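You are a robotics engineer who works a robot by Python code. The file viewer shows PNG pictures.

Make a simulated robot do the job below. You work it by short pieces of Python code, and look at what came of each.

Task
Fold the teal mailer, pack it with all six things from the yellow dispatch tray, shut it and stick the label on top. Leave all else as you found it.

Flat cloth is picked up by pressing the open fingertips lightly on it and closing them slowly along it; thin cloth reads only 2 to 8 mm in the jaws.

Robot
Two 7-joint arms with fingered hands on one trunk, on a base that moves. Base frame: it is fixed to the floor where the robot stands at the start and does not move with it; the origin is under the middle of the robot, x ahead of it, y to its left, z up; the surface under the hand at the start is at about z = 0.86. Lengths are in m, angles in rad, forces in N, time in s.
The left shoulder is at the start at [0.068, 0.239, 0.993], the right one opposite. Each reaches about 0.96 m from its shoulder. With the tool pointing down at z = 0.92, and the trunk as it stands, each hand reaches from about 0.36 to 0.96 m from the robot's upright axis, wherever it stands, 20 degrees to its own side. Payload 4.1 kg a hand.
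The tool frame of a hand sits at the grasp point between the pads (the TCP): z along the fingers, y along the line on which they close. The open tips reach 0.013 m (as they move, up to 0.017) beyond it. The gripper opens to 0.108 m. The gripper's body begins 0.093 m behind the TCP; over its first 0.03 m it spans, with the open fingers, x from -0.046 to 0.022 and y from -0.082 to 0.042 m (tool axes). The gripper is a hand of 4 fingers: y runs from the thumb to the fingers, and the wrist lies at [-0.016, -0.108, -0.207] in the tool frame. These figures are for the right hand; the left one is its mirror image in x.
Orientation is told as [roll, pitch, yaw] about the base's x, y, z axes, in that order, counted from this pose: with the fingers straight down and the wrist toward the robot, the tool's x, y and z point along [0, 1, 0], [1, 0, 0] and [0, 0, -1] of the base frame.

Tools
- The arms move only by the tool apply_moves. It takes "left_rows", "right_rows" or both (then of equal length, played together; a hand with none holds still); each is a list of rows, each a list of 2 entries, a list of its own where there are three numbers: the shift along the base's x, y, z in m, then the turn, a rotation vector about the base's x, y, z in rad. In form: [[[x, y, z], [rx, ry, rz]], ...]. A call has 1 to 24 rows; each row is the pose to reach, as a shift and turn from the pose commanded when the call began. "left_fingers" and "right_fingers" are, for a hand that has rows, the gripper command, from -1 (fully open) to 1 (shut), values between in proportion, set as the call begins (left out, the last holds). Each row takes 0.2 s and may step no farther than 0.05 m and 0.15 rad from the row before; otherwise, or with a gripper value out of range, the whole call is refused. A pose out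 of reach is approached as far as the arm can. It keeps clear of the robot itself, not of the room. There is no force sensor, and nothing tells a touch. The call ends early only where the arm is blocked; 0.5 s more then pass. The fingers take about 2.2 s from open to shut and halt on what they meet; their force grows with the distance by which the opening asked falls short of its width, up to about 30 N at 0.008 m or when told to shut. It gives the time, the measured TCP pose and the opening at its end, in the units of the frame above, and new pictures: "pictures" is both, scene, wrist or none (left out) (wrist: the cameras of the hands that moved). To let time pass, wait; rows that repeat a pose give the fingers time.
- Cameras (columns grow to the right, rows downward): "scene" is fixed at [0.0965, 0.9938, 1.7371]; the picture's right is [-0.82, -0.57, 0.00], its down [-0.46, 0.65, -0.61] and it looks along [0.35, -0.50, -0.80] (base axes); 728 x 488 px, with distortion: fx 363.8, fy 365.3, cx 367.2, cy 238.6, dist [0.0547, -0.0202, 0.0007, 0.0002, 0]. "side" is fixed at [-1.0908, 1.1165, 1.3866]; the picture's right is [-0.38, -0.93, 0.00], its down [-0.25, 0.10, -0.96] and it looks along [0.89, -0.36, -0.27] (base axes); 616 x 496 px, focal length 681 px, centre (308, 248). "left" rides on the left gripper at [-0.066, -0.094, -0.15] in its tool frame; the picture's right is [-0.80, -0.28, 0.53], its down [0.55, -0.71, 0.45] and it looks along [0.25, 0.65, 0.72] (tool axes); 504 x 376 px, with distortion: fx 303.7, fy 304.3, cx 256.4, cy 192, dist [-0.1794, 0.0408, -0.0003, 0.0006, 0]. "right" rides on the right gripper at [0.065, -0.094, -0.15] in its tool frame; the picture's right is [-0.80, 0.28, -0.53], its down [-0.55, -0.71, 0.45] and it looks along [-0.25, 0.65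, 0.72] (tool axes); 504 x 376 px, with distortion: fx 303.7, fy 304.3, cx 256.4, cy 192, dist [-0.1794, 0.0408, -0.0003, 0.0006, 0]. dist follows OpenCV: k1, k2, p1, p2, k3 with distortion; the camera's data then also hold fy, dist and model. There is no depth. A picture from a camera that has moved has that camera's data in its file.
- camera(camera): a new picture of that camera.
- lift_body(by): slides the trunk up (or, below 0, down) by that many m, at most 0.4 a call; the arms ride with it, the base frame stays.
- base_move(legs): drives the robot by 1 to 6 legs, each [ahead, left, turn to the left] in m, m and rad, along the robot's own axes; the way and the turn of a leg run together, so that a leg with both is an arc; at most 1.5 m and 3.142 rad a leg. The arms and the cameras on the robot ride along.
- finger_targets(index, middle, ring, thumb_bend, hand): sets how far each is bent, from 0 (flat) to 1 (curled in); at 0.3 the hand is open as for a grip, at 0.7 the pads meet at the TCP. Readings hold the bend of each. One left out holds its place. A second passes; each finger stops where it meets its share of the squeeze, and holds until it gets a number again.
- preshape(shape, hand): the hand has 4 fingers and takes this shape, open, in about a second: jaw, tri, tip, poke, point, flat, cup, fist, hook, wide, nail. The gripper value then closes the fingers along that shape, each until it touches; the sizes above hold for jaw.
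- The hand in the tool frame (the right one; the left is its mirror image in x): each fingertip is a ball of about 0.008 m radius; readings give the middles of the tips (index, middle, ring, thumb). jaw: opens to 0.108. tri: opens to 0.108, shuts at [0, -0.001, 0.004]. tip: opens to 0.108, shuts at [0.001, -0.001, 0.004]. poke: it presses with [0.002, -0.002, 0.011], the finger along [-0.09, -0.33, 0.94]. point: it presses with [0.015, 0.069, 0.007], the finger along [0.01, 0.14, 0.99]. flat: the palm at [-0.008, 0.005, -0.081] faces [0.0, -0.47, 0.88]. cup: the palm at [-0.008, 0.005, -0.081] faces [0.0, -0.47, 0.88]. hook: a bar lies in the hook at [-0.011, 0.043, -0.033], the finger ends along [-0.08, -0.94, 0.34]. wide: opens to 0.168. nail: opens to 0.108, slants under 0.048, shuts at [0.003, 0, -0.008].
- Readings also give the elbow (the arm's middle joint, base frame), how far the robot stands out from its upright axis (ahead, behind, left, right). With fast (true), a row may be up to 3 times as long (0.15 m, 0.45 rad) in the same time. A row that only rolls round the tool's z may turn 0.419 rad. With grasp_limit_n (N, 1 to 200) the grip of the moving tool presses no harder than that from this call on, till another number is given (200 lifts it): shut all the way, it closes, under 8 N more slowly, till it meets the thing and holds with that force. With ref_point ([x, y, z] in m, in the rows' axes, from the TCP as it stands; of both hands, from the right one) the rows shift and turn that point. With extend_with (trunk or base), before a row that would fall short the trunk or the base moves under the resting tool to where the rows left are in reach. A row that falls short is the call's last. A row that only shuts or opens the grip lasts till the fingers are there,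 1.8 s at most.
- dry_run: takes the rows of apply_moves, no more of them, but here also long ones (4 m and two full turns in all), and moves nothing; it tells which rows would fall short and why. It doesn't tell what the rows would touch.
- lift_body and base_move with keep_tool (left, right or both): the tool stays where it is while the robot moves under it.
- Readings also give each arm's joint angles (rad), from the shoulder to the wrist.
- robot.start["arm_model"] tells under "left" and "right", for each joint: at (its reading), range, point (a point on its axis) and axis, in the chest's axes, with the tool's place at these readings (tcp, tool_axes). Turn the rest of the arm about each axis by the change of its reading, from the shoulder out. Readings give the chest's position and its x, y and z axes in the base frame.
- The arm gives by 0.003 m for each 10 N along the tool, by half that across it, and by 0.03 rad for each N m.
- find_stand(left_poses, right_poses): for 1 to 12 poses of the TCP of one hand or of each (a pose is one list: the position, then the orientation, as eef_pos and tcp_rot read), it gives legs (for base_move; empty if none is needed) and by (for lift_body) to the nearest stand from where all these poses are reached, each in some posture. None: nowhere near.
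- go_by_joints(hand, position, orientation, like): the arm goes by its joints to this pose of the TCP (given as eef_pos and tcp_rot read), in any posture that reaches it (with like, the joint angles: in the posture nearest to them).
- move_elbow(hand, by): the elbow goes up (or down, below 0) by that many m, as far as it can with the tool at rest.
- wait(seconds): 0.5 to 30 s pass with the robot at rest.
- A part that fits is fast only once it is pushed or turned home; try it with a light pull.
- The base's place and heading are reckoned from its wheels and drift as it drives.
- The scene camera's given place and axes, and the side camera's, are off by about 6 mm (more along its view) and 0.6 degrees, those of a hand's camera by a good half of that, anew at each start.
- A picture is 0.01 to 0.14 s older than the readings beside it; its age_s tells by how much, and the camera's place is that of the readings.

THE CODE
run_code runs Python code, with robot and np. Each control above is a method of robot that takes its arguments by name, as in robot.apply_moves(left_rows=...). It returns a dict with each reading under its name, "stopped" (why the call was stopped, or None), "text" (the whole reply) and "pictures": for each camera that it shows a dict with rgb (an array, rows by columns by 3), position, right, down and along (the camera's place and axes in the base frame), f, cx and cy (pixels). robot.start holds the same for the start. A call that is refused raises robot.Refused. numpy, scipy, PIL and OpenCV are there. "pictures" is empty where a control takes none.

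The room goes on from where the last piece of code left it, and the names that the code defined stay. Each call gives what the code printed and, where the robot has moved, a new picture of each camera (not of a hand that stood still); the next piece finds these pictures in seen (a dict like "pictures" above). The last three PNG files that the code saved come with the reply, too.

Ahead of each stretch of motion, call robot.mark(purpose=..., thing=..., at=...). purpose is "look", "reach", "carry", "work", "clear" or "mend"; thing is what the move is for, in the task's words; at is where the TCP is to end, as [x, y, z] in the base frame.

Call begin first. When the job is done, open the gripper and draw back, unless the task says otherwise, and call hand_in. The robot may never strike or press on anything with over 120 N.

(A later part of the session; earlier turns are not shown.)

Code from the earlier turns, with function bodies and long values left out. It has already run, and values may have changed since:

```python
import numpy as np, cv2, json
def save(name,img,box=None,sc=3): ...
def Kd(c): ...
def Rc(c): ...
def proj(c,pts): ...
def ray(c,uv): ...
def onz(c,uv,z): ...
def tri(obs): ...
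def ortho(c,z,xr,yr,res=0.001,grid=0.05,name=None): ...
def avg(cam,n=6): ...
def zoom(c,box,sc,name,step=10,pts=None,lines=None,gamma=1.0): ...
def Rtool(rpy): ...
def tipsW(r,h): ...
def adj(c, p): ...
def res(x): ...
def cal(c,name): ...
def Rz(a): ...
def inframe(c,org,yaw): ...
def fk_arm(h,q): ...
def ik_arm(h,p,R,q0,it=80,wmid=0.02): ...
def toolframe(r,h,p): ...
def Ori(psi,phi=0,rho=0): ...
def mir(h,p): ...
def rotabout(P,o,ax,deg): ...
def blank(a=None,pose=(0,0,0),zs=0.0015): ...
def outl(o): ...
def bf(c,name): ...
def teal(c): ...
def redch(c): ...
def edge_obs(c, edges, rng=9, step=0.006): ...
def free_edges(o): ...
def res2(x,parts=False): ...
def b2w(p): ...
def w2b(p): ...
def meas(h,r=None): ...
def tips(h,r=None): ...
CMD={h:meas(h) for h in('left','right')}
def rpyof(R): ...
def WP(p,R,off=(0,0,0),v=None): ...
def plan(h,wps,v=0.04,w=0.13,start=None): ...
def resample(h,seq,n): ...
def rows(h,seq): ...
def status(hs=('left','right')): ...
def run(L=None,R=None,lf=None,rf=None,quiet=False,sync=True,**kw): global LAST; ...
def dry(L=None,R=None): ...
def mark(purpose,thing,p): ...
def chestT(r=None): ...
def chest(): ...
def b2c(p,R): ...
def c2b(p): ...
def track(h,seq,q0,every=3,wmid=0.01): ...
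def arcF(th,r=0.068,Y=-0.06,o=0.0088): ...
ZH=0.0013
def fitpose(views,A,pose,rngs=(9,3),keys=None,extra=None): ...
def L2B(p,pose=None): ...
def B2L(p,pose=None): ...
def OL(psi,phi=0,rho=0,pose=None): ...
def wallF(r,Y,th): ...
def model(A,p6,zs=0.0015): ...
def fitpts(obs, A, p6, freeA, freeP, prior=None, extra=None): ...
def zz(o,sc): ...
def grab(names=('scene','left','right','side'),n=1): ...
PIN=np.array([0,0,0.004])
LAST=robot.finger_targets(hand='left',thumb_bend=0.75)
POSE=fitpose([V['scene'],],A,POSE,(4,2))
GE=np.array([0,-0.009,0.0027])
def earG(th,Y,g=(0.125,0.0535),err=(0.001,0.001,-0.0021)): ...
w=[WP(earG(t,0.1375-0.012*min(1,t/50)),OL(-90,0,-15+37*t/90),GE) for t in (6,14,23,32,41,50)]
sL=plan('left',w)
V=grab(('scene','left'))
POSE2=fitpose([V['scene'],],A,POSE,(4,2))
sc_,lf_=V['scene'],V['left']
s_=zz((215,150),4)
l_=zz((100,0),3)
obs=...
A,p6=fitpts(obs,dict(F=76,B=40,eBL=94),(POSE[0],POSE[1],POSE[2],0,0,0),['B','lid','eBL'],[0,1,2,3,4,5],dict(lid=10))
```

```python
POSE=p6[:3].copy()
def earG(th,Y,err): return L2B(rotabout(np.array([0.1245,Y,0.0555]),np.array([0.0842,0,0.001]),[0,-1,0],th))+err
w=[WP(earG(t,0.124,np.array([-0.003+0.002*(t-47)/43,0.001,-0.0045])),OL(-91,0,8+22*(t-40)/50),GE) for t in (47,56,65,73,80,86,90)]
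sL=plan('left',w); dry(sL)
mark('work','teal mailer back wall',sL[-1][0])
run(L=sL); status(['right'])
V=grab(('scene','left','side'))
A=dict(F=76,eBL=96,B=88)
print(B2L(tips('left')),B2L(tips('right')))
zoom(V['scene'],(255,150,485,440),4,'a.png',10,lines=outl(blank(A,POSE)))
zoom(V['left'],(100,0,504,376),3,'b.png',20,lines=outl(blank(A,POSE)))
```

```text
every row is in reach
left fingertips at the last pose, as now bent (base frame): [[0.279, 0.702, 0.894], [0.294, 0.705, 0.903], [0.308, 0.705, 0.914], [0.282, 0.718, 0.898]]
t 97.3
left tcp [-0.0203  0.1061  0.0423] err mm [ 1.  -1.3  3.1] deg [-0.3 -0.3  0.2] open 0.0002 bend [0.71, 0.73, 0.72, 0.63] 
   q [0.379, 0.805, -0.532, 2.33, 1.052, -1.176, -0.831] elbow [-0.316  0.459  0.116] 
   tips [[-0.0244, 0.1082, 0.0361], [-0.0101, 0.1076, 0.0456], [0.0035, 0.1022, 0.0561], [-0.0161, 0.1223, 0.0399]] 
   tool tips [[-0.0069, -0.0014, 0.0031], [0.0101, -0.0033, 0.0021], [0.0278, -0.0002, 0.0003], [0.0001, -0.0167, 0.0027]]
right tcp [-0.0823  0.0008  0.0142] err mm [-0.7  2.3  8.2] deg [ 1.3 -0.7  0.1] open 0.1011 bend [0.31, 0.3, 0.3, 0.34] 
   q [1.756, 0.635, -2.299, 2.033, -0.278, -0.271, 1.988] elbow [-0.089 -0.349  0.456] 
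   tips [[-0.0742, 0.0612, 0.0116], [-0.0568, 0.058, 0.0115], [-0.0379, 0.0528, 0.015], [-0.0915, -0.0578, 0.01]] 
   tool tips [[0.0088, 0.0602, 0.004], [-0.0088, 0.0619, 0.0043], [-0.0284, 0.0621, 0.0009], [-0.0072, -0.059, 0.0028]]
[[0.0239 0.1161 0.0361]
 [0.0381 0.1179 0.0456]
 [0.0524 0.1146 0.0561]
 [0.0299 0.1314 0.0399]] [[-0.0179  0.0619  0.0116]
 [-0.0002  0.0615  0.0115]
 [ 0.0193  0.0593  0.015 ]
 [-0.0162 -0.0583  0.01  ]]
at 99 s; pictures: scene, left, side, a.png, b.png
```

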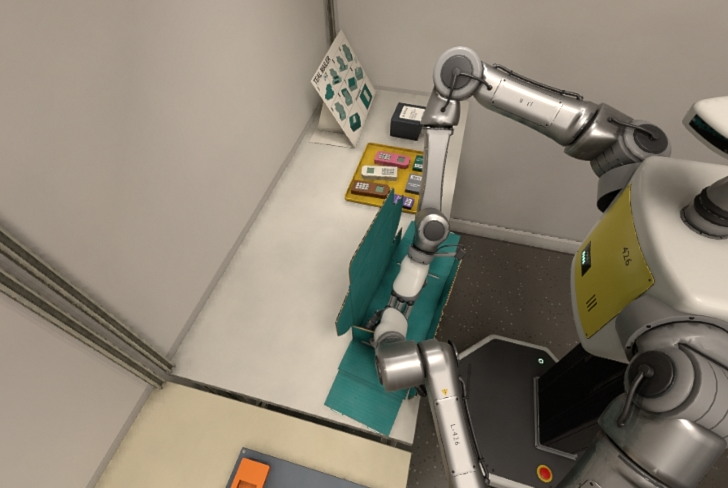

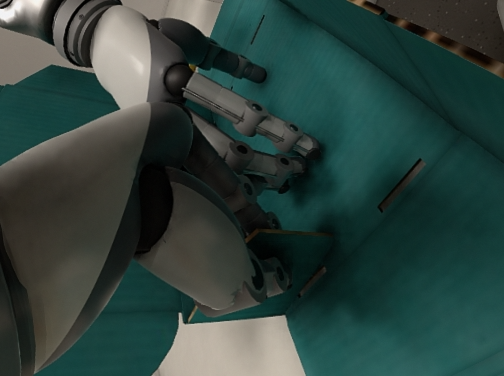

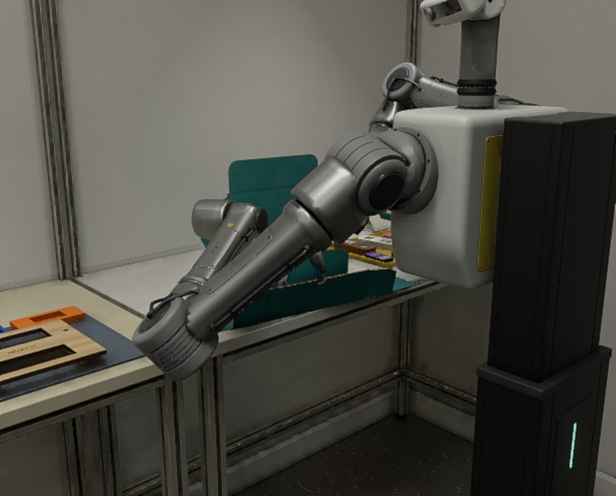

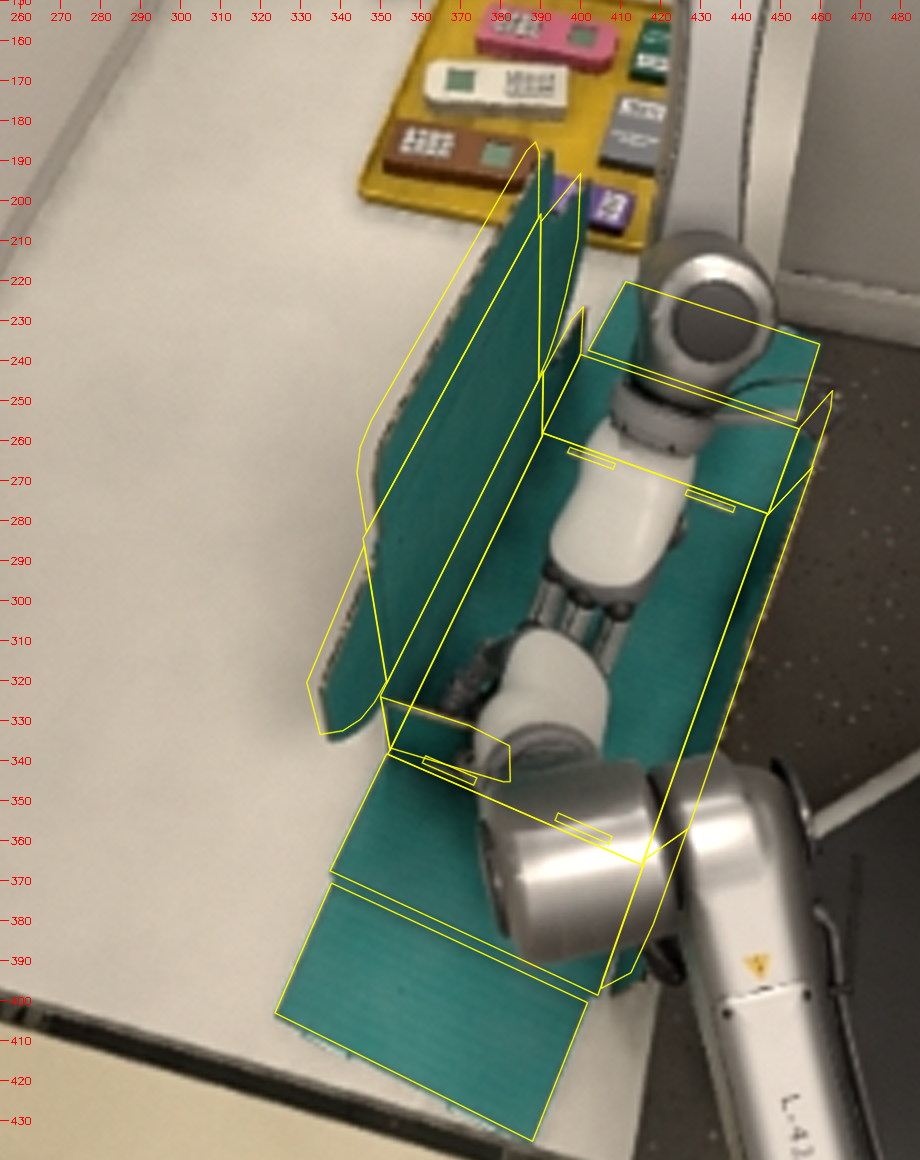

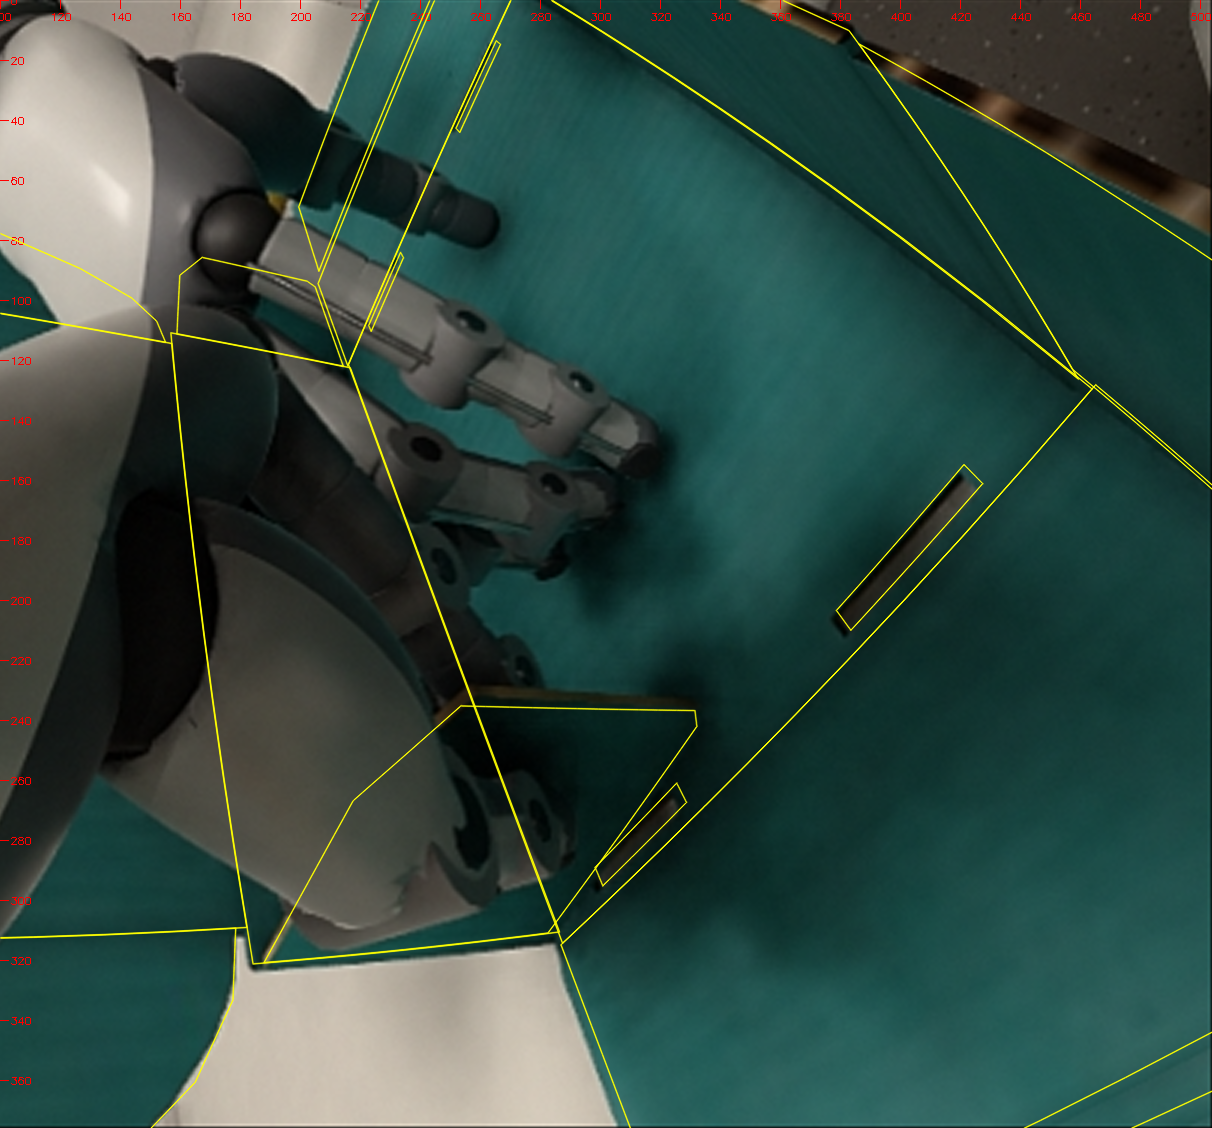

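```python
MCP=np.array([[0.011,0.033,-0.0835],[-0.011,0.036,-0.087],[-0.034,0.033,-0.083]]); FL=[(0.054,0.0385),(0.061,0.042),(0.054,0.0385)]
TOPEN=np.array([[0.0094,0.0612,0.0045],[-0.01,0.0617,0.0032],[-0.0281,0.0619,0.0],[-0.0064,-0.0614,0.0023]])
THALF=np.array([[0.0077,0.0319,0.0042],[-0.0101,0.0321,0.0035],[-0.0274,0.0331,0.0005],[-0.0033,-0.0318,0.003]])
TSHUT=np.array([[0.009,0.008,0.004],[-0.01,0.008,0.004],[-0.028,0.008,0],[0.001,-0.009,0.003]])
def jawtips(g):
    return np.array([[np.interp(g,[-1,0.1,1],[TOPEN[i,j],THALF[i,j],TSHUT[i,j]]) for j in range(3)] for i in range(4)])
def handS(tp,h='right'):
    Pn=[];Rr=[];N=[]
    def cap(a,b,ra,rb,n,k=5):
        for t in np.linspace(0,1,k): Pn.append(a+(b-a)*t); Rr.append(ra+(rb-ra)*t); N.append(n)
    for i,n in enumerate(['idx','mid','ring']):
        m=MCP[i]; d=tp[i]-m; L=np.linalg.norm(d); u=d/L; a,b=FL[i]; L2=min(L,a+b-1e-5)
        xx=(a*a-b*b+L2*L2)/(2*L2); hh=np.sqrt(max(0,a*a-xx*xx)); nn=np.cross(u,[1,0,0]); nn/=np.linalg.norm(nn)
        pip=m+u*xx+nn*hh
        cap(m,pip,0.012,0.0105,n+'P',6); cap(pip,tp[i]+(pip-tp[i])*0.2,0.0105,0.0085,n+'M',5); cap(tp[i],tp[i],0.008,0.008,n+'T',1)
        cap(m+[0,-0.003,-0.004],np.array([-0.016+(m[0]+0.011)*0.6,-0.05,-0.138]),0.016,0.022,'palm',7)
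    b=np.array([0.012,-0.033,-0.10]); mp=b+(tp[3]-b)*0.46+[0,-0.002,0]; ip=b+(tp[3]-b)*0.81+[0,-0.001,0]
    cap(b,mp,0.018,0.014,'thB',5); cap(mp,ip,0.012,0.0105,'thP',5); cap(ip,tp[3]+(ip-tp[3])*0.3,0.0105,0.0085,'thD',3); cap(tp[3],tp[3],0.008,0.008,'thT',1)
    cap(np.array([-0.016,-0.06,-0.145]),np.array([-0.016,-0.075,-0.163]),0.032,0.036,'wrist',2)
    cap(np.array([-0.016,-0.095,-0.19]),np.array([-0.016,-0.108,-0.207]),0.045,0.058,'wrist',2)
    cap(np.array([0.065,-0.094,-0.15]),np.array([0.068,-0.102,-0.158]),0.016,0.018,'cam',2)
    Pn=np.array(Pn)
    if h=='left': Pn=Pn*[-1,1,1]
    return Pn,np.array(Rr),N
def polydist(P,poly):
    n=np.cross(poly[1]-poly[0],poly[-1]-poly[0]); n/=np.linalg.norm(n); d=(P-poly[0])@n; Q=P-d[:,None]*n
    ins=np.ones(len(P),bool); de=np.full(len(P),9.)
    for i in range(len(poly)):
        a,b=poly[i],poly[(i+1)%len(poly)]; e=b-a
        ins&=(np.cross(e,Q-a)@n>=-1e-9); t=np.clip((P-a)@e/(e@e),0,1); de=np.minimum(de,np.linalg.norm(P-a-t[:,None]*e,axis=1))
    return np.where(ins,np.abs(d),de)
def boxdist(P,lo,hi): return np.linalg.norm(np.maximum(0,np.maximum(np.array(lo)-P,P-np.array(hi))),axis=1)
OBST={'table':([-0.1495,-1.2,-0.026],[0.45,0.301,0]),'tray':([-0.05,-0.63,0],[0.2,-0.325,0.027]),'disp':([0.02,-0.83,0],[0.13,-0.70,0.076]),'nb':([-0.15,0.317,-0.03],[0.45,1.2,-0.004]),'nbobj':([-0.11,0.45,0],[0.25,1.2,0.04])}
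def clear(p,R,HS,o,other=None,top=4,skip=()):
    Pw=p+HS[0]@R.T; out=[]
    for k,v in o.items():
        if k.startswith('slot') or k in skip: continue
        d=polydist(Pw,v)-HS[1]-0.00075; i=d.argmin(); out.append((d[i],k,HS[2][i]))
    for k,(lo,hi) in OBST.items():
        d=boxdist(Pw,lo,hi)-HS[1]; i=d.argmin(); out.append((d[i],k,HS[2][i]))
    if other is not None:
        Po,Ro=other; d=np.linalg.norm(Pw[:,None]-Po[None],axis=2)-HS[1][:,None]-Ro[None]; i=np.unravel_index(d.argmin(),d.shape); out.append((d[i],'hand',HS[2][i[0]]))
    out.sort(); return out[:top]
def fmt(c): return ' '.join('%s/%s:%.0f'%(k,n,d*1000) for d,k,n in c)
def handnow(h):
    tp=np.array(LAST[h+'_fingertips'])*([-1,1,1] if h=='left' else [1,1,1]); HS=handS(tp,h); p,R=meas(h); return p+HS[0]@R.T,HS[1]
def mid(A,pose=None): return blank(A,POSE if pose is None else pose,ZH)
ZH=0.00075
def earpt(which,al,wall,r,hgt,o=0.009):
    # point off the ear's outer face, in the blank's axes; which like 'BR'
    t=1 if which[0]=='B' else -1; s=1 if which[1]=='L' else -1
    p=np.array([t*(0.0842+hgt),s*(0.1295+r),ZH-o])
    p=rotabout(p,np.array([0,s*0.1295,ZH]),[s,0,0],al)
    return rotabout(p,np.array([t*0.0842,0,ZH]),[0,-t,0],wall)
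A=dict(F=76,eBL=96,B=91)
HH=handS(THALF); LH=handnow('left'); IH=THALF[0]
strokeB=[]
for al,ps,ph,ro in((-8,25,3,-0),(0,25,3,0),(25,25,3,0),(50,25,3,0),(75,22,3,0),(100,18,4,0),(125,12,7,0),(148,6,10,0),(170,3,13,0)):
    ro=16*max(0,1-max(al,0)/90)
    Rr=OL(ps,ph,ro); p=L2B(earpt('BR',al,91,0.061,0.042)); strokeB.append(WP(p,Rr,IH))
    print(al,B2L(p).round(3),fmt(clear(p-Rr@IH,Rr,HH,mid(dict(A,eBR=max(al,0))),LH)))
```

```text
-8 [ 0.101 -0.189  0.043] eBR/idxT:9 wR/palm:18 iR/thT:28 table/ringT:29
0 [ 0.092 -0.19   0.043] eBR/idxT:0 wR/palm:16 iR/thT:28 table/ringT:29
25 [ 0.066 -0.189  0.042] eBR/idxT:0 wR/palm:10 iR/thT:29 sR/midT:30
50 [ 0.043 -0.176  0.042] eBR/idxT:0 wR/palm:20 sR/thT:29 iR/thT:29
75 [ 0.027 -0.154  0.042] eBR/idxM:-3 wR/midP:22 sR/thT:30 table/thT:31
100 [ 0.022 -0.128  0.042] eBR/idxM:-7 wR/midP:23 B/midP:23 lid/midP:26
125 [ 0.028 -0.102  0.042] eBR/idxM:-9 lid/midP:19 B/midP:19 wR/midP:19
148 [ 0.044 -0.083  0.042] eBR/midM:-8 lid/midP:7 B/midP:7 wR/ringP:11
170 [ 0.064 -0.071  0.042] lid/midP:-11 eBR/midM:-10 B/midP:-9 wR/ringP:3
at 99 s; pictures: none, as the robot has not moved
```

```python
def only(HS,drop):
    m=np.array([n not in drop for n in HS[2]]); return HS[0][m],HS[1][m],[n for n in HS[2] if n not in drop]
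o170=mid(dict(A,eBR=168)); res_=[]
for g in(-0.4,0.1,0.5):
  tp=jawtips(g); HS=only(handS(tp),('idxT','idxM'))
  for ps in(-15,0,15):
    for ph in(10,18,26,34):
      for ro in(-10,5,20):
        for hg in(0.045,0.056):
          Rr=OL(ps,ph,ro); p=L2B(earpt('BR',168,91,0.063,hg)); c=clear(p-Rr@tp[0],Rr,HS,o170,LH,3); res_.append((c[0][0],g,ps,ph,ro,hg,fmt(c)))
res_.sort(reverse=True)
for r_ in res_[:25]: print(r_[1:])
```

```text
(-0.4, -15, 26, -10, 0.056, 'eBR/midM:7 base/thT:11 table/thT:12')
(0.1, -15, 34, -10, 0.056, 'eBR/midM:7 F/cam:10 lid/midP:12')
(-0.4, -15, 26, 5, 0.056, 'eBR/midM:7 base/thT:8 table/thT:9')
(0.1, -15, 34, 5, 0.056, 'eBR/midM:6 base/thT:11 lid/midP:12')
(0.5, -15, 34, -10, 0.056, 'eBR/midM:6 lid/midM:9 B/midM:14')
(0.5, -15, 34, 5, 0.056, 'eBR/midM:5 lid/midM:9 B/midM:12')
(-0.4, -15, 18, 5, 0.056, 'eBR/midM:5 lid/midP:8 B/midM:12')
(0.1, -15, 34, 20, 0.056, 'eBR/midM:5 F/wrist:5 base/thT:9')
(-0.4, -15, 18, -10, 0.056, 'eBR/midM:5 lid/midP:6 B/midM:12')
(0.1, -15, 26, -10, 0.056, 'eBR/midM:5 lid/midP:6 B/midM:12')
(-0.4, -15, 26, 20, 0.056, 'base/thT:5 eBR/midT:6 table/thT:6')
(0.1, -15, 26, 5, 0.056, 'eBR/midM:4 lid/midP:7 B/midM:11')
(-0.4, -15, 18, 20, 0.056, 'eBR/midM:4 lid/midP:8 B/midM:10')
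(-0.4, 0, 26, -10, 0.056, 'eBR/midM:4 lid/midP:9 base/thT:11')
(0.5, -15, 34, -10, 0.045, 'eBR/midM:4 F/cam:6 lid/midM:9')
(0.1, 0, 34, -10, 0.056, 'eBR/midM:3 lid/midP:9 B/midM:12')
(0.5, -15, 26, -10, 0.056, 'lid/midM:3 eBR/midM:4 B/midM:10')
(0.5, -15, 34, 5, 0.045, 'eBR/midM:3 lid/midM:9 B/midM:10')
(-0.4, -15, 18, 20, 0.045, 'eBR/midM:3 base/thT:5 table/thT:7')
(0.5, -15, 34, 20, 0.056, 'eBR/midM:3 lid/midM:7 B/midM:9')
(0.5, -15, 26, 5, 0.056, 'eBR/midM:2 lid/midP:4 B/midM:9')
(-0.4, -15, 18, 5, 0.045, 'eBR/midM:2 lid/midP:8 base/thT:8')
(0.1, -15, 26, 20, 0.056, 'eBR/midM:2 lid/midP:6 B/midM:8')
(0.5, 0, 34, -10, 0.056, 'eBR/midM:2 lid/midM:6 B/midM:10')
(-0.4, -15, 10, 5, 0.056, 'eBR/midM:2 lid/midP:2 B/midM:8')
at 99 s; pictures: none, as the robot has not moved
```

```python
G1=-0.1; tp1=jawtips(G1); H1=handS(tp1); I1=tp1[0]
wB0=[WP(L2B((-0.025,-0.02,0.06)),OL(80,0),v=0.025),WP(L2B((-0.005,-0.10,0.115)),OL(55,0,6)),WP(L2B((0.075,-0.205,0.108)),OL(28,2,16),I1),WP(L2B((0.101,-0.2,0.085)),OL(24,3,17),I1,0.03),WP(L2B((0.101,-0.191,0.048)),OL(24,3,17),I1,0.025)]
wB=[]; alB=[]
for al,ps,ph,ro in((0,24,3,17),(22,23,5,14),(45,21,8,11),(68,17,11,8),(90,13,15,6),(112,8,19,5),(134,3,22,5),(152,-2,25,5),(165,-5,26,5),(174,-6,26,5)):
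    wB.append(WP(L2B(earpt('BR',al,91,0.062,0.046+0.008*al/174)),OL(ps,ph,ro),I1)); alB.append(al)
s0=plan('right',wB0); s1=plan('right',wB,start=s0[-1])
for i,(p,Rr) in enumerate(s0): print(i,fmt(clear(p,Rr,handS(TOPEN) if i<4 else H1,mid(A),LH,3)))
for (p,Rr),al in zip([(w_[0]-w_[1]@I1,w_[1]) for w_ in wB],alB): print(al,fmt(clear(p,Rr,H1,mid(dict(A,eBR=al)),LH,4)))
print(len(s0),len(s1)); track('right',s0+s1,LAST['right_joint angles'],3,0.0); dry(R=s0+s1)
```

```text
0 base/idxT:10 table/idxT:11 hand/midP:13
1 hand/midP:12 base/idxT:28 table/idxT:30
2 hand/midP:13 base/idxT:46 table/idxT:47
3 hand/midP:35 lid/palm:42 B/ringM:48
4 lid/palm:33 B/ringM:48 wR/palm:54
5 lid/palm:24 wR/palm:40 B/ringT:45
6 lid/ringP:16 wR/palm:23 tuck/palm:36
7 lid/ringP:1 wR/ringP:2 B/ringT:34
8 wR/ringP:-12 lid/midP:7 eBR/ringT:28
9 wR/midP:-7 eBR/ringT:26 lid/idxP:38
10 wR/idxP:9 eBR/idxT:33 B/idxT:72
11 wR/idxP:17 eBR/idxT:21 B/idxT:66
12 eBR/idxT:17 wR/palm:24 B/idxT:64
13 eBR/idxT:9 wR/palm:20 iR/thT:51
14 eBR/idxT:9 wR/palm:20 iR/thT:32
0 eBR/idxT:0 wR/palm:17 iR/thT:31 table/ringT:32
22 eBR/idxT:0 wR/palm:18 iR/thT:30 table/thT:31
45 eBR/idxT:0 iR/thT:27 sR/thT:28 wR/idxP:28
68 eBR/idxT:0 sR/thT:25 table/thT:26 wR/midP:28
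90 eBR/idxM:0 sR/thT:21 table/thT:23 eFR/thB:29
112 eBR/idxM:-0 sR/thT:17 base/thT:18 table/thT:19
134 eBR/idxM:0 base/thT:15 table/thT:16 sR/thT:25
152 eBR/idxT:0 base/thT:12 table/thT:14 lid/midP:19
165 eBR/idxT:0 lid/midP:8 B/midM:11 base/thT:12
174 lid/midP:-1 eBR/midM:0 B/midM:3 wR/ringP:10
15 10
0 e0.000 [ 1.8   0.64 -2.32  2.06 -0.24 -0.26  2.  ] mg 0.24 elb [-0.1  -0.35  0.47] wr [-0.1  -0.12  0.23]
3 e0.000 [ 1.92  0.76 -2.38  2.21 -0.19 -0.31  2.07] mg 0.19 elb [-0.12 -0.38  0.52] wr [-0.12 -0.15  0.28]
6 e0.000 [ 2.02  0.95 -2.48  2.35 -0.08 -0.39  2.18] mg 0.09 elb [-0.17 -0.44  0.56] wr [-0.14 -0.2   0.32]
9 e0.000 [ 1.91  1.29 -2.52  2.36 -0.13 -0.38  2.23] mg 0.04 elb [-0.24 -0.55  0.52] wr [-0.14 -0.31  0.3 ]
12 e0.000 [ 1.74  1.34 -2.41  2.27 -0.17 -0.42  2.34] mg 0.15 elb [-0.25 -0.57  0.49] wr [-0.13 -0.34  0.27]
15 e0.000 [ 1.6   1.29 -2.34  2.24 -0.25 -0.49  2.39] mg 0.22 elb [-0.23 -0.57  0.45] wr [-0.13 -0.33  0.23]
18 e0.021 [ 1.55  1.04 -2.42  2.49 -0.25 -1.25  2.42] mg 0.02 elb [-0.16 -0.51  0.42] wr [-0.23 -0.25  0.22]
19 e0.036 [ 1.5   0.87 -2.37  2.49 -0.17 -1.55  2.47] mg 0.02 elb [-0.13 -0.46  0.39] wr [-0.24 -0.2   0.2 ]
20 e0.024 [ 1.43  0.72 -2.27  2.49 -0.06 -1.79  2.5 ] mg 0.02 elb [-0.11 -0.42  0.35] wr [-0.26 -0.16  0.19]
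21 e0.000 [ 1.4   0.61 -2.18  2.48  0.05 -1.92  2.54] mg 0.03 elb [-0.09 -0.38  0.32] wr [-0.27 -0.12  0.19]
22 e0.007 [ 1.42  0.52 -2.15  2.42  0.17 -1.99  2.63] mg 0.02 elb [-0.09 -0.34  0.32] wr [-0.26 -0.09  0.18]
23 e0.006 [ 1.48  0.47 -2.16  2.38  0.27 -1.99  2.71] mg 0.02 elb [-0.08 -0.32  0.34] wr [-0.25 -0.07  0.18]
24 e0.000 [ 1.49  0.47 -2.14  2.35  0.3  -1.99  2.71] mg 0.02 elb [-0.08 -0.32  0.34] wr [-0.24 -0.06  0.18]
right hand would fall short: row 19, 20, 21, 22, 23 (row 19: joint 3, 4 at its end (1 is at the shoulder); short by 0.024 m and 0.105 rad; another posture of the arm reaches the last pose; with extend_with the robot looks for a place from which the rows are in reach)
right fingertips at the last pose, as now bent (base frame): [[0.381, 0.532, 0.925], [0.384, 0.513, 0.924], [0.385, 0.495, 0.925], [0.275, 0.506, 0.873]]
at 102 s; pictures: scene, side
```

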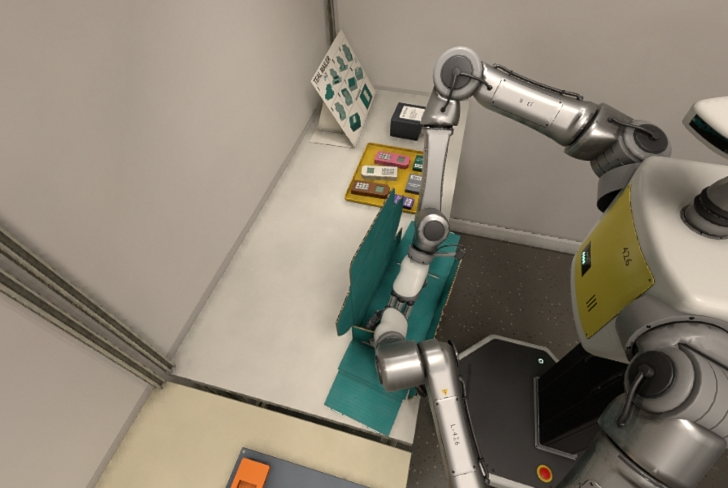

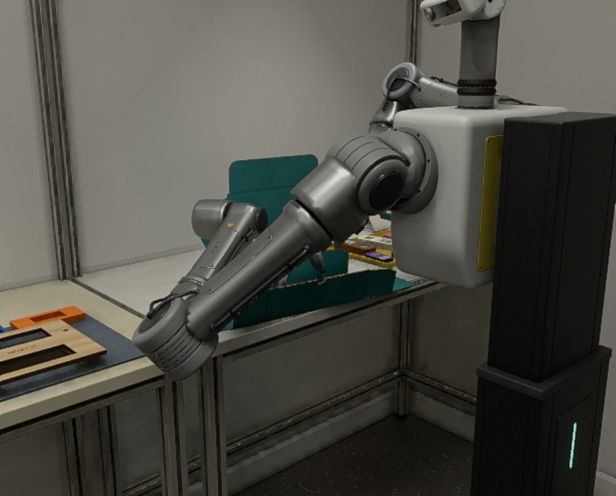

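```python
import re
def cmd_from_dry(h):
    t=robot.dry_run(**{h+'_rows':[[[0,0,0],[0,0,0]]]})['text']
    m=re.search(h+r' fingertips at the last pose.*?: (\[\[.*?\]\])',t); W_=np.array([w2b(p) for p in json.loads(m.group(1))])
    tl=np.array(LAST[h+'_fingertips']); return (W_-tl@CMD[h][1].T).mean(0)
for h in('left','right'): print(h,'cmd check mm',((cmd_from_dry(h)-CMD[h][0])*1000).round(1))
mark('work','teal mailer',CMD['left'][0])
LAST=robot.base_move(legs=[[-0.10,0,0]],keep_tool='both'); print(LAST['stopped'],LAST['robot x, y, heading']); status()
for h in('left','right'): print(h,'cmd check mm',((cmd_from_dry(h)-CMD[h][0])*1000).round(1))
V=grab(('scene','left','right'))
zoom(V['scene'],(255,150,485,440),4,'a.png',10,lines=outl(blank(A,POSE)),pts=np.vstack([tips('left'),tips('right')]))
zoom(V['left'],(100,0,504,376),3,'b.png',20,lines=outl(blank(A,POSE)))
zoom(V['right'],(0,0,504,376),2.4,'c.png',20,lines=outl(blank(A,POSE)))
```

```text
left cmd check mm [-1.3 -1.1  1. ]
right cmd check mm [0.2 0.2 0.2]
None [-0.2587, 0.3532, 0.356]
left tcp [-0.0233  0.1079  0.0409] err mm [-1.9  0.5  1.7] deg [-0.  -0.2  0.4] open 0.0002 bend [0.71, 0.73, 0.72, 0.64] 
   q [0.565, 0.738, -0.548, 2.018, 1.176, -1.154, -0.984] elbow [-0.358  0.431  0.131] 
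   tips [[-0.0278, 0.1098, 0.0338], [-0.0128, 0.1093, 0.0433], [0.0006, 0.104, 0.0546], [-0.0197, 0.1243, 0.0379]] 
   tool tips [[-0.0077, -0.0011, 0.0037], [0.0099, -0.0032, 0.003], [0.0278, -0.0002, 0.0003], [-0.0008, -0.0168, 0.003]]
right tcp [-0.0828  0.0005  0.0144] err mm [-1.2  2.   8.4] deg [ 1.3 -0.8  0.3] open 0.1005 bend [0.31, 0.31, 0.3, 0.34] 
   q [1.693, 0.639, -2.21, 1.726, -0.206, 0.012, 1.888] elbow [-0.188 -0.353  0.436] 
   tips [[-0.075, 0.0609, 0.0118], [-0.0567, 0.0568, 0.0126], [-0.0387, 0.0526, 0.0153], [-0.0914, -0.0576, 0.0108]] 
   tool tips [[0.0088, 0.0602, 0.004], [-0.0099, 0.0612, 0.0034], [-0.0284, 0.0621, 0.0009], [-0.0074, -0.0583, 0.0022]]
left cmd check mm [-1.4  0.3  1.4]
right cmd check mm [-0.9  4.   8.6]
at 110 s; pictures: scene, side, a.png, b.png, c.png
```

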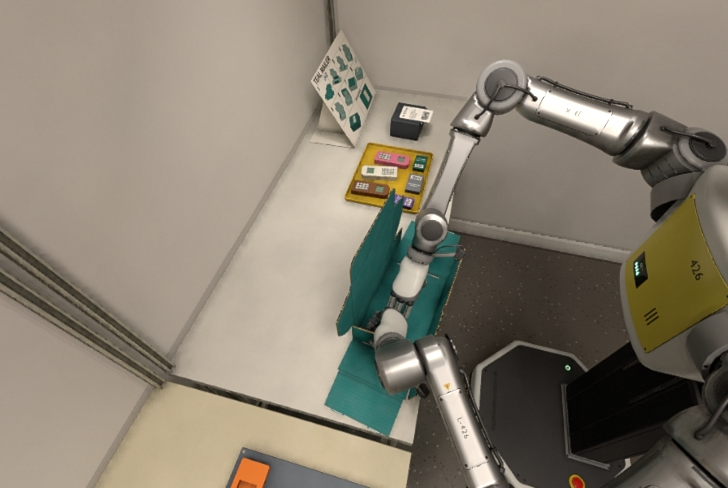

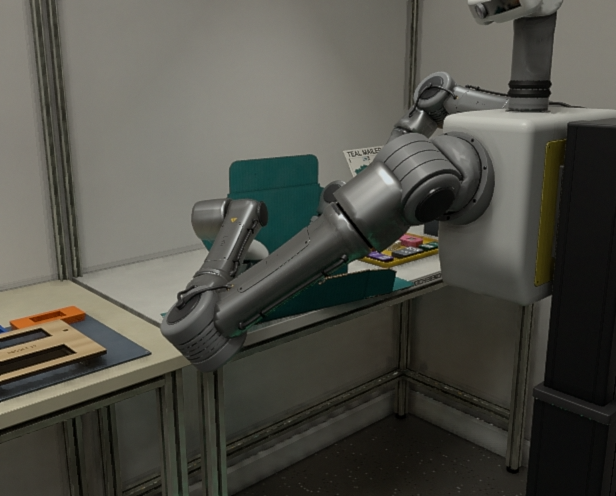

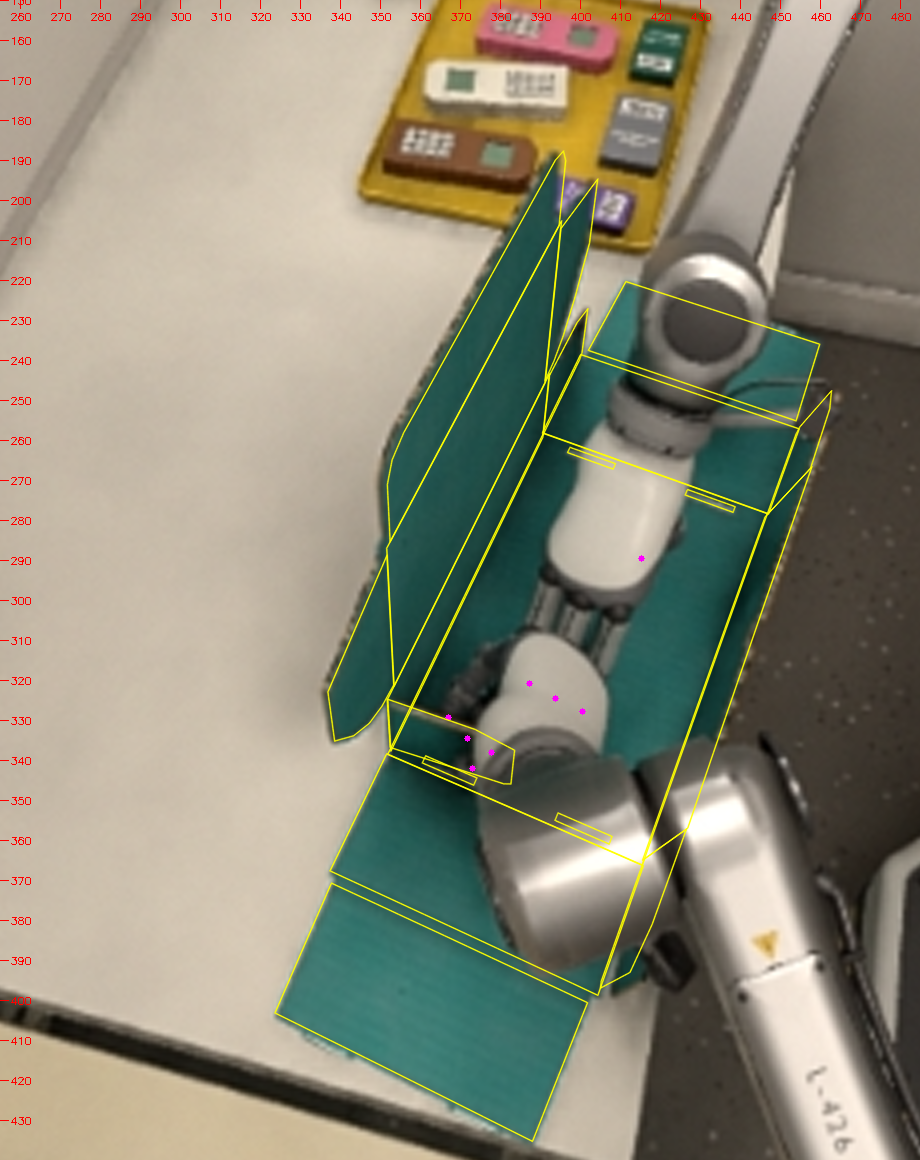

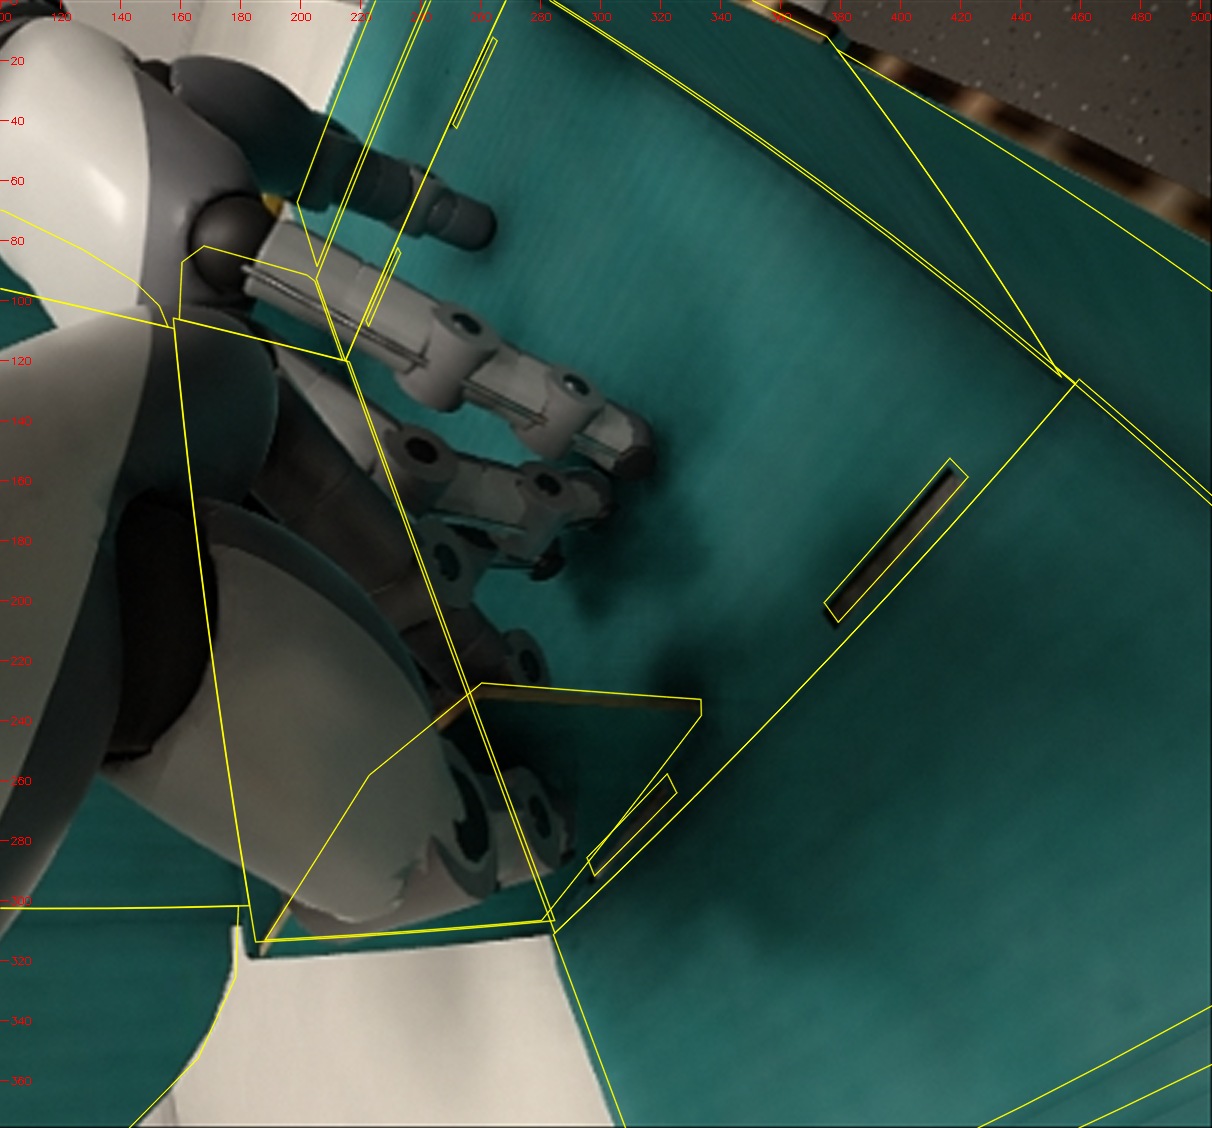

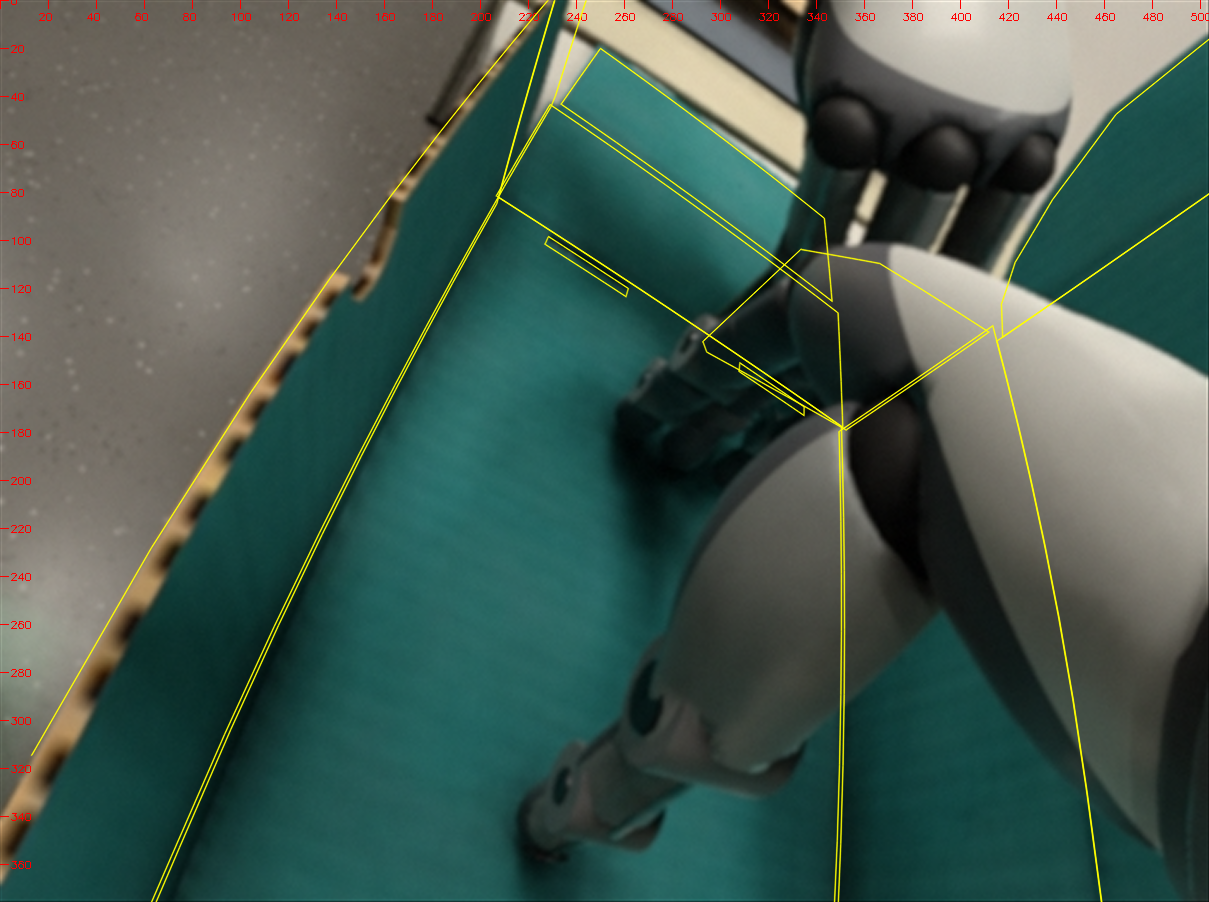

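```python
def resync(h):
    CMD[h]=meas(h); CMD[h]=(cmd_from_dry(h),CMD[h][1]); print(h,'cmd-meas mm',((CMD[h][0]-meas(h)[0])*1000).round(1))
resync('left'); resync('right')
p,Rr=CMD['left']
mark('work','teal mailer back ear',p+[0,0,-0.008])
run(L=[(p+[0,0,-0.003],Rr),(p+[0,0,-0.006],Rr),(p+[0,0,-0.008],Rr)],lf=1.0,grasp_limit_n=200)
LH=handnow('left')
wB0=[WP(L2B((-0.027,-0.03,0.06)),OL(80,0),v=0.025),WP(L2B((-0.015,-0.12,0.105)),OL(55,0,8)),WP(L2B((0.05,-0.215,0.095)),OL(32,2,16),I1),WP(L2B((0.101,-0.208,0.092)),OL(25,3,17),I1,0.03),WP(L2B((0.101,-0.191,0.048)),OL(24,3,17),I1,0.025)]
s0=plan('right',wB0); s1=plan('right',wB,start=s0[-1])
for i,(p,Rr) in enumerate(s0): print(i,fmt(clear(p,Rr,handS(TOPEN) if i<4 else H1,mid(A),LH,3)))
print(len(s0),len(s1)); track('right',s0+s1,LAST['right_joint angles'],3,0.0); dry(R=s0+s1)
```

```text
left cmd-meas mm [ 0.7  0.  -0.7]
right cmd-meas mm [ 0.7  1.8 -0.6]
t 114.0
left tcp [-0.0223  0.1091  0.0398] err mm [0.3 1.2 7.6] deg [-0.2 -0.3  0.1] open 0.0002 bend [0.71, 0.73, 0.72, 0.64] 
   q [0.562, 0.738, -0.55, 2.018, 1.169, -1.148, -0.986] elbow [-0.359  0.435  0.135] 
   tips [[-0.0273, 0.1119, 0.0335], [-0.0123, 0.1104, 0.0428], [0.0015, 0.1054, 0.0537], [-0.0187, 0.1255, 0.0367]] 
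   tool tips [[-0.0078, -0.0019, 0.0027], [0.0099, -0.0029, 0.0023], [0.0278, -0.0002, 0.0003], [-0.0008, -0.0168, 0.003]]
0 hand/midP:12 base/idxT:16 table/idxT:18
1 hand/midP:17 base/idxT:31 table/idxT:33
2 hand/midP:24 base/idxT:46 table/idxT:47
3 lid/palm:45 hand/midP:49 B/ringM:52
4 lid/palm:37 B/ringM:51 wR/palm:53
5 lid/palm:31 wR/palm:38 B/ringM:49
6 wR/palm:24 lid/palm:25 B/ringM:49
7 wR/ringP:14 lid/ringP:16 B/ringM:39
8 wR/ringP:2 lid/midP:28 eBR/ringT:31
9 wR/midP:4 eBR/ringT:28 lid/idxP:57
10 wR/idxP:26 eBR/midT:35 iR/ringT:79
11 wR/idxP:20 eBR/idxT:23 B/idxT:75
12 eBR/idxT:25 wR/idxP:30 B/idxT:73
13 eBR/idxT:10 wR/palm:24 iR/thT:54
14 eBR/idxT:9 wR/palm:20 iR/thT:32
15 10
0 e0.000 [ 1.73  0.67 -2.23  1.77 -0.19  0.01  1.91] mg 0.33 elb [-0.19 -0.36  0.45] wr [-0.11 -0.12  0.23]
3 e0.000 [ 1.85  0.79 -2.31  1.92 -0.15 -0.04  2.  ] mg 0.26 elb [-0.22 -0.39  0.5 ] wr [-0.12 -0.16  0.28]
6 e0.000 [ 1.93  0.98 -2.41  2.07 -0.06 -0.12  2.13] mg 0.16 elb [-0.26 -0.45  0.53] wr [-0.14 -0.23  0.31]
9 e0.000 [ 1.81  1.24 -2.39  2.09 -0.06 -0.15  2.17] mg 0.17 elb [-0.31 -0.54  0.5 ] wr [-0.16 -0.33  0.29]
12 e0.000 [ 1.72  1.25 -2.31  1.98  0.01 -0.2   2.26] mg 0.26 elb [-0.31 -0.54  0.48] wr [-0.13 -0.35  0.28]
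15 e0.000 [ 1.57  1.19 -2.21  1.97 -0.05 -0.3   2.29] mg 0.35 elb [-0.29 -0.54  0.44] wr [-0.13 -0.33  0.23]
18 e0.000 [ 1.57  1.07 -2.27  2.29 -0.08 -0.96  2.35] mg 0.23 elb [-0.26 -0.51  0.43] wr [-0.24 -0.24  0.22]
21 e0.000 [ 1.51  0.7  -2.15  2.27  0.12 -1.58  2.5 ] mg 0.25 elb [-0.19 -0.39  0.38] wr [-0.27 -0.12  0.19]
24 e0.000 [ 1.5   0.57 -2.07  2.12  0.27 -1.7   2.53] mg 0.30 elb [-0.18 -0.35  0.36] wr [-0.24 -0.06  0.18]
every row is in reach
right fingertips at the last pose, as now bent (base frame): [[0.381, 0.531, 0.925], [0.384, 0.512, 0.924], [0.385, 0.494, 0.925], [0.276, 0.505, 0.874]]
at 115 s; pictures: scene, side
```

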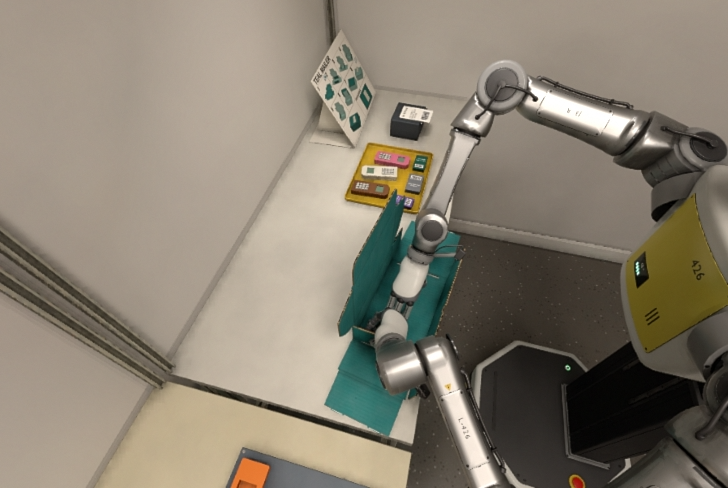

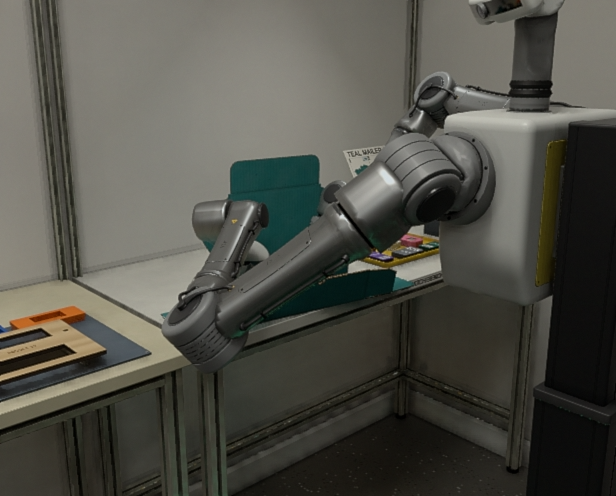

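```python
wB0=[WP(L2B((-0.03,-0.03,0.06)),OL(80,0),v=0.025),WP(L2B((-0.025,-0.125,0.105)),OL(55,0,8)),WP(L2B((0.035,-0.225,0.095)),OL(33,2,16),I1),WP(L2B((0.099,-0.212,0.092)),OL(25,3,17),I1,0.035),WP(L2B((0.100,-0.191,0.048)),OL(24,3,17),I1,0.025)]
s0=plan('right',wB0)
mark('reach','teal mailer back right ear',s0[-1][0])
run(R=s0[:2],quiet=True) and run(R=s0[2:],rf=G1)
V=grab(('scene','left','right'))
A=dict(F=77,eBL=96,B=92)
zoom(V['scene'],(305,150,485,440),4,'a.png',10,lines=outl(blank(A,POSE)),pts=np.vstack([tips('left'),tips('right')]))
zoom(V['left'],(0,0,504,376),2.5,'b.png',20,lines=outl(blank(A,POSE)),gamma=0.7)
zoom(V['right'],(0,0,504,376),2.4,'c.png',20,lines=outl(blank(A,POSE)))
```

```text
t 120.8
right tcp [-0.031  -0.2273  0.0484] err mm [ 0.3 -2.   0.6] deg [ 0.1  0.2 -0.1] open 0.0594 bend [0.48, 0.48, 0.48, 0.48] 
   q [1.569, 1.19, -2.206, 1.951, -0.033, -0.276, 2.272] elbow [-0.295 -0.539  0.442] 
   tips [[0.0032, -0.2075, 0.0481], [0.0073, -0.226, 0.0428], [0.0127, -0.2435, 0.0417], [-0.0665, -0.2393, 0.0423]] 
   tool tips [[0.0093, 0.0381, 0.0051], [-0.0104, 0.0371, 0.0046], [-0.0282, 0.0377, 0.0002], [-0.0037, -0.0376, 0.0033]]
at 121 s; pictures: scene, right, side, a.png, b.png, c.png
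```

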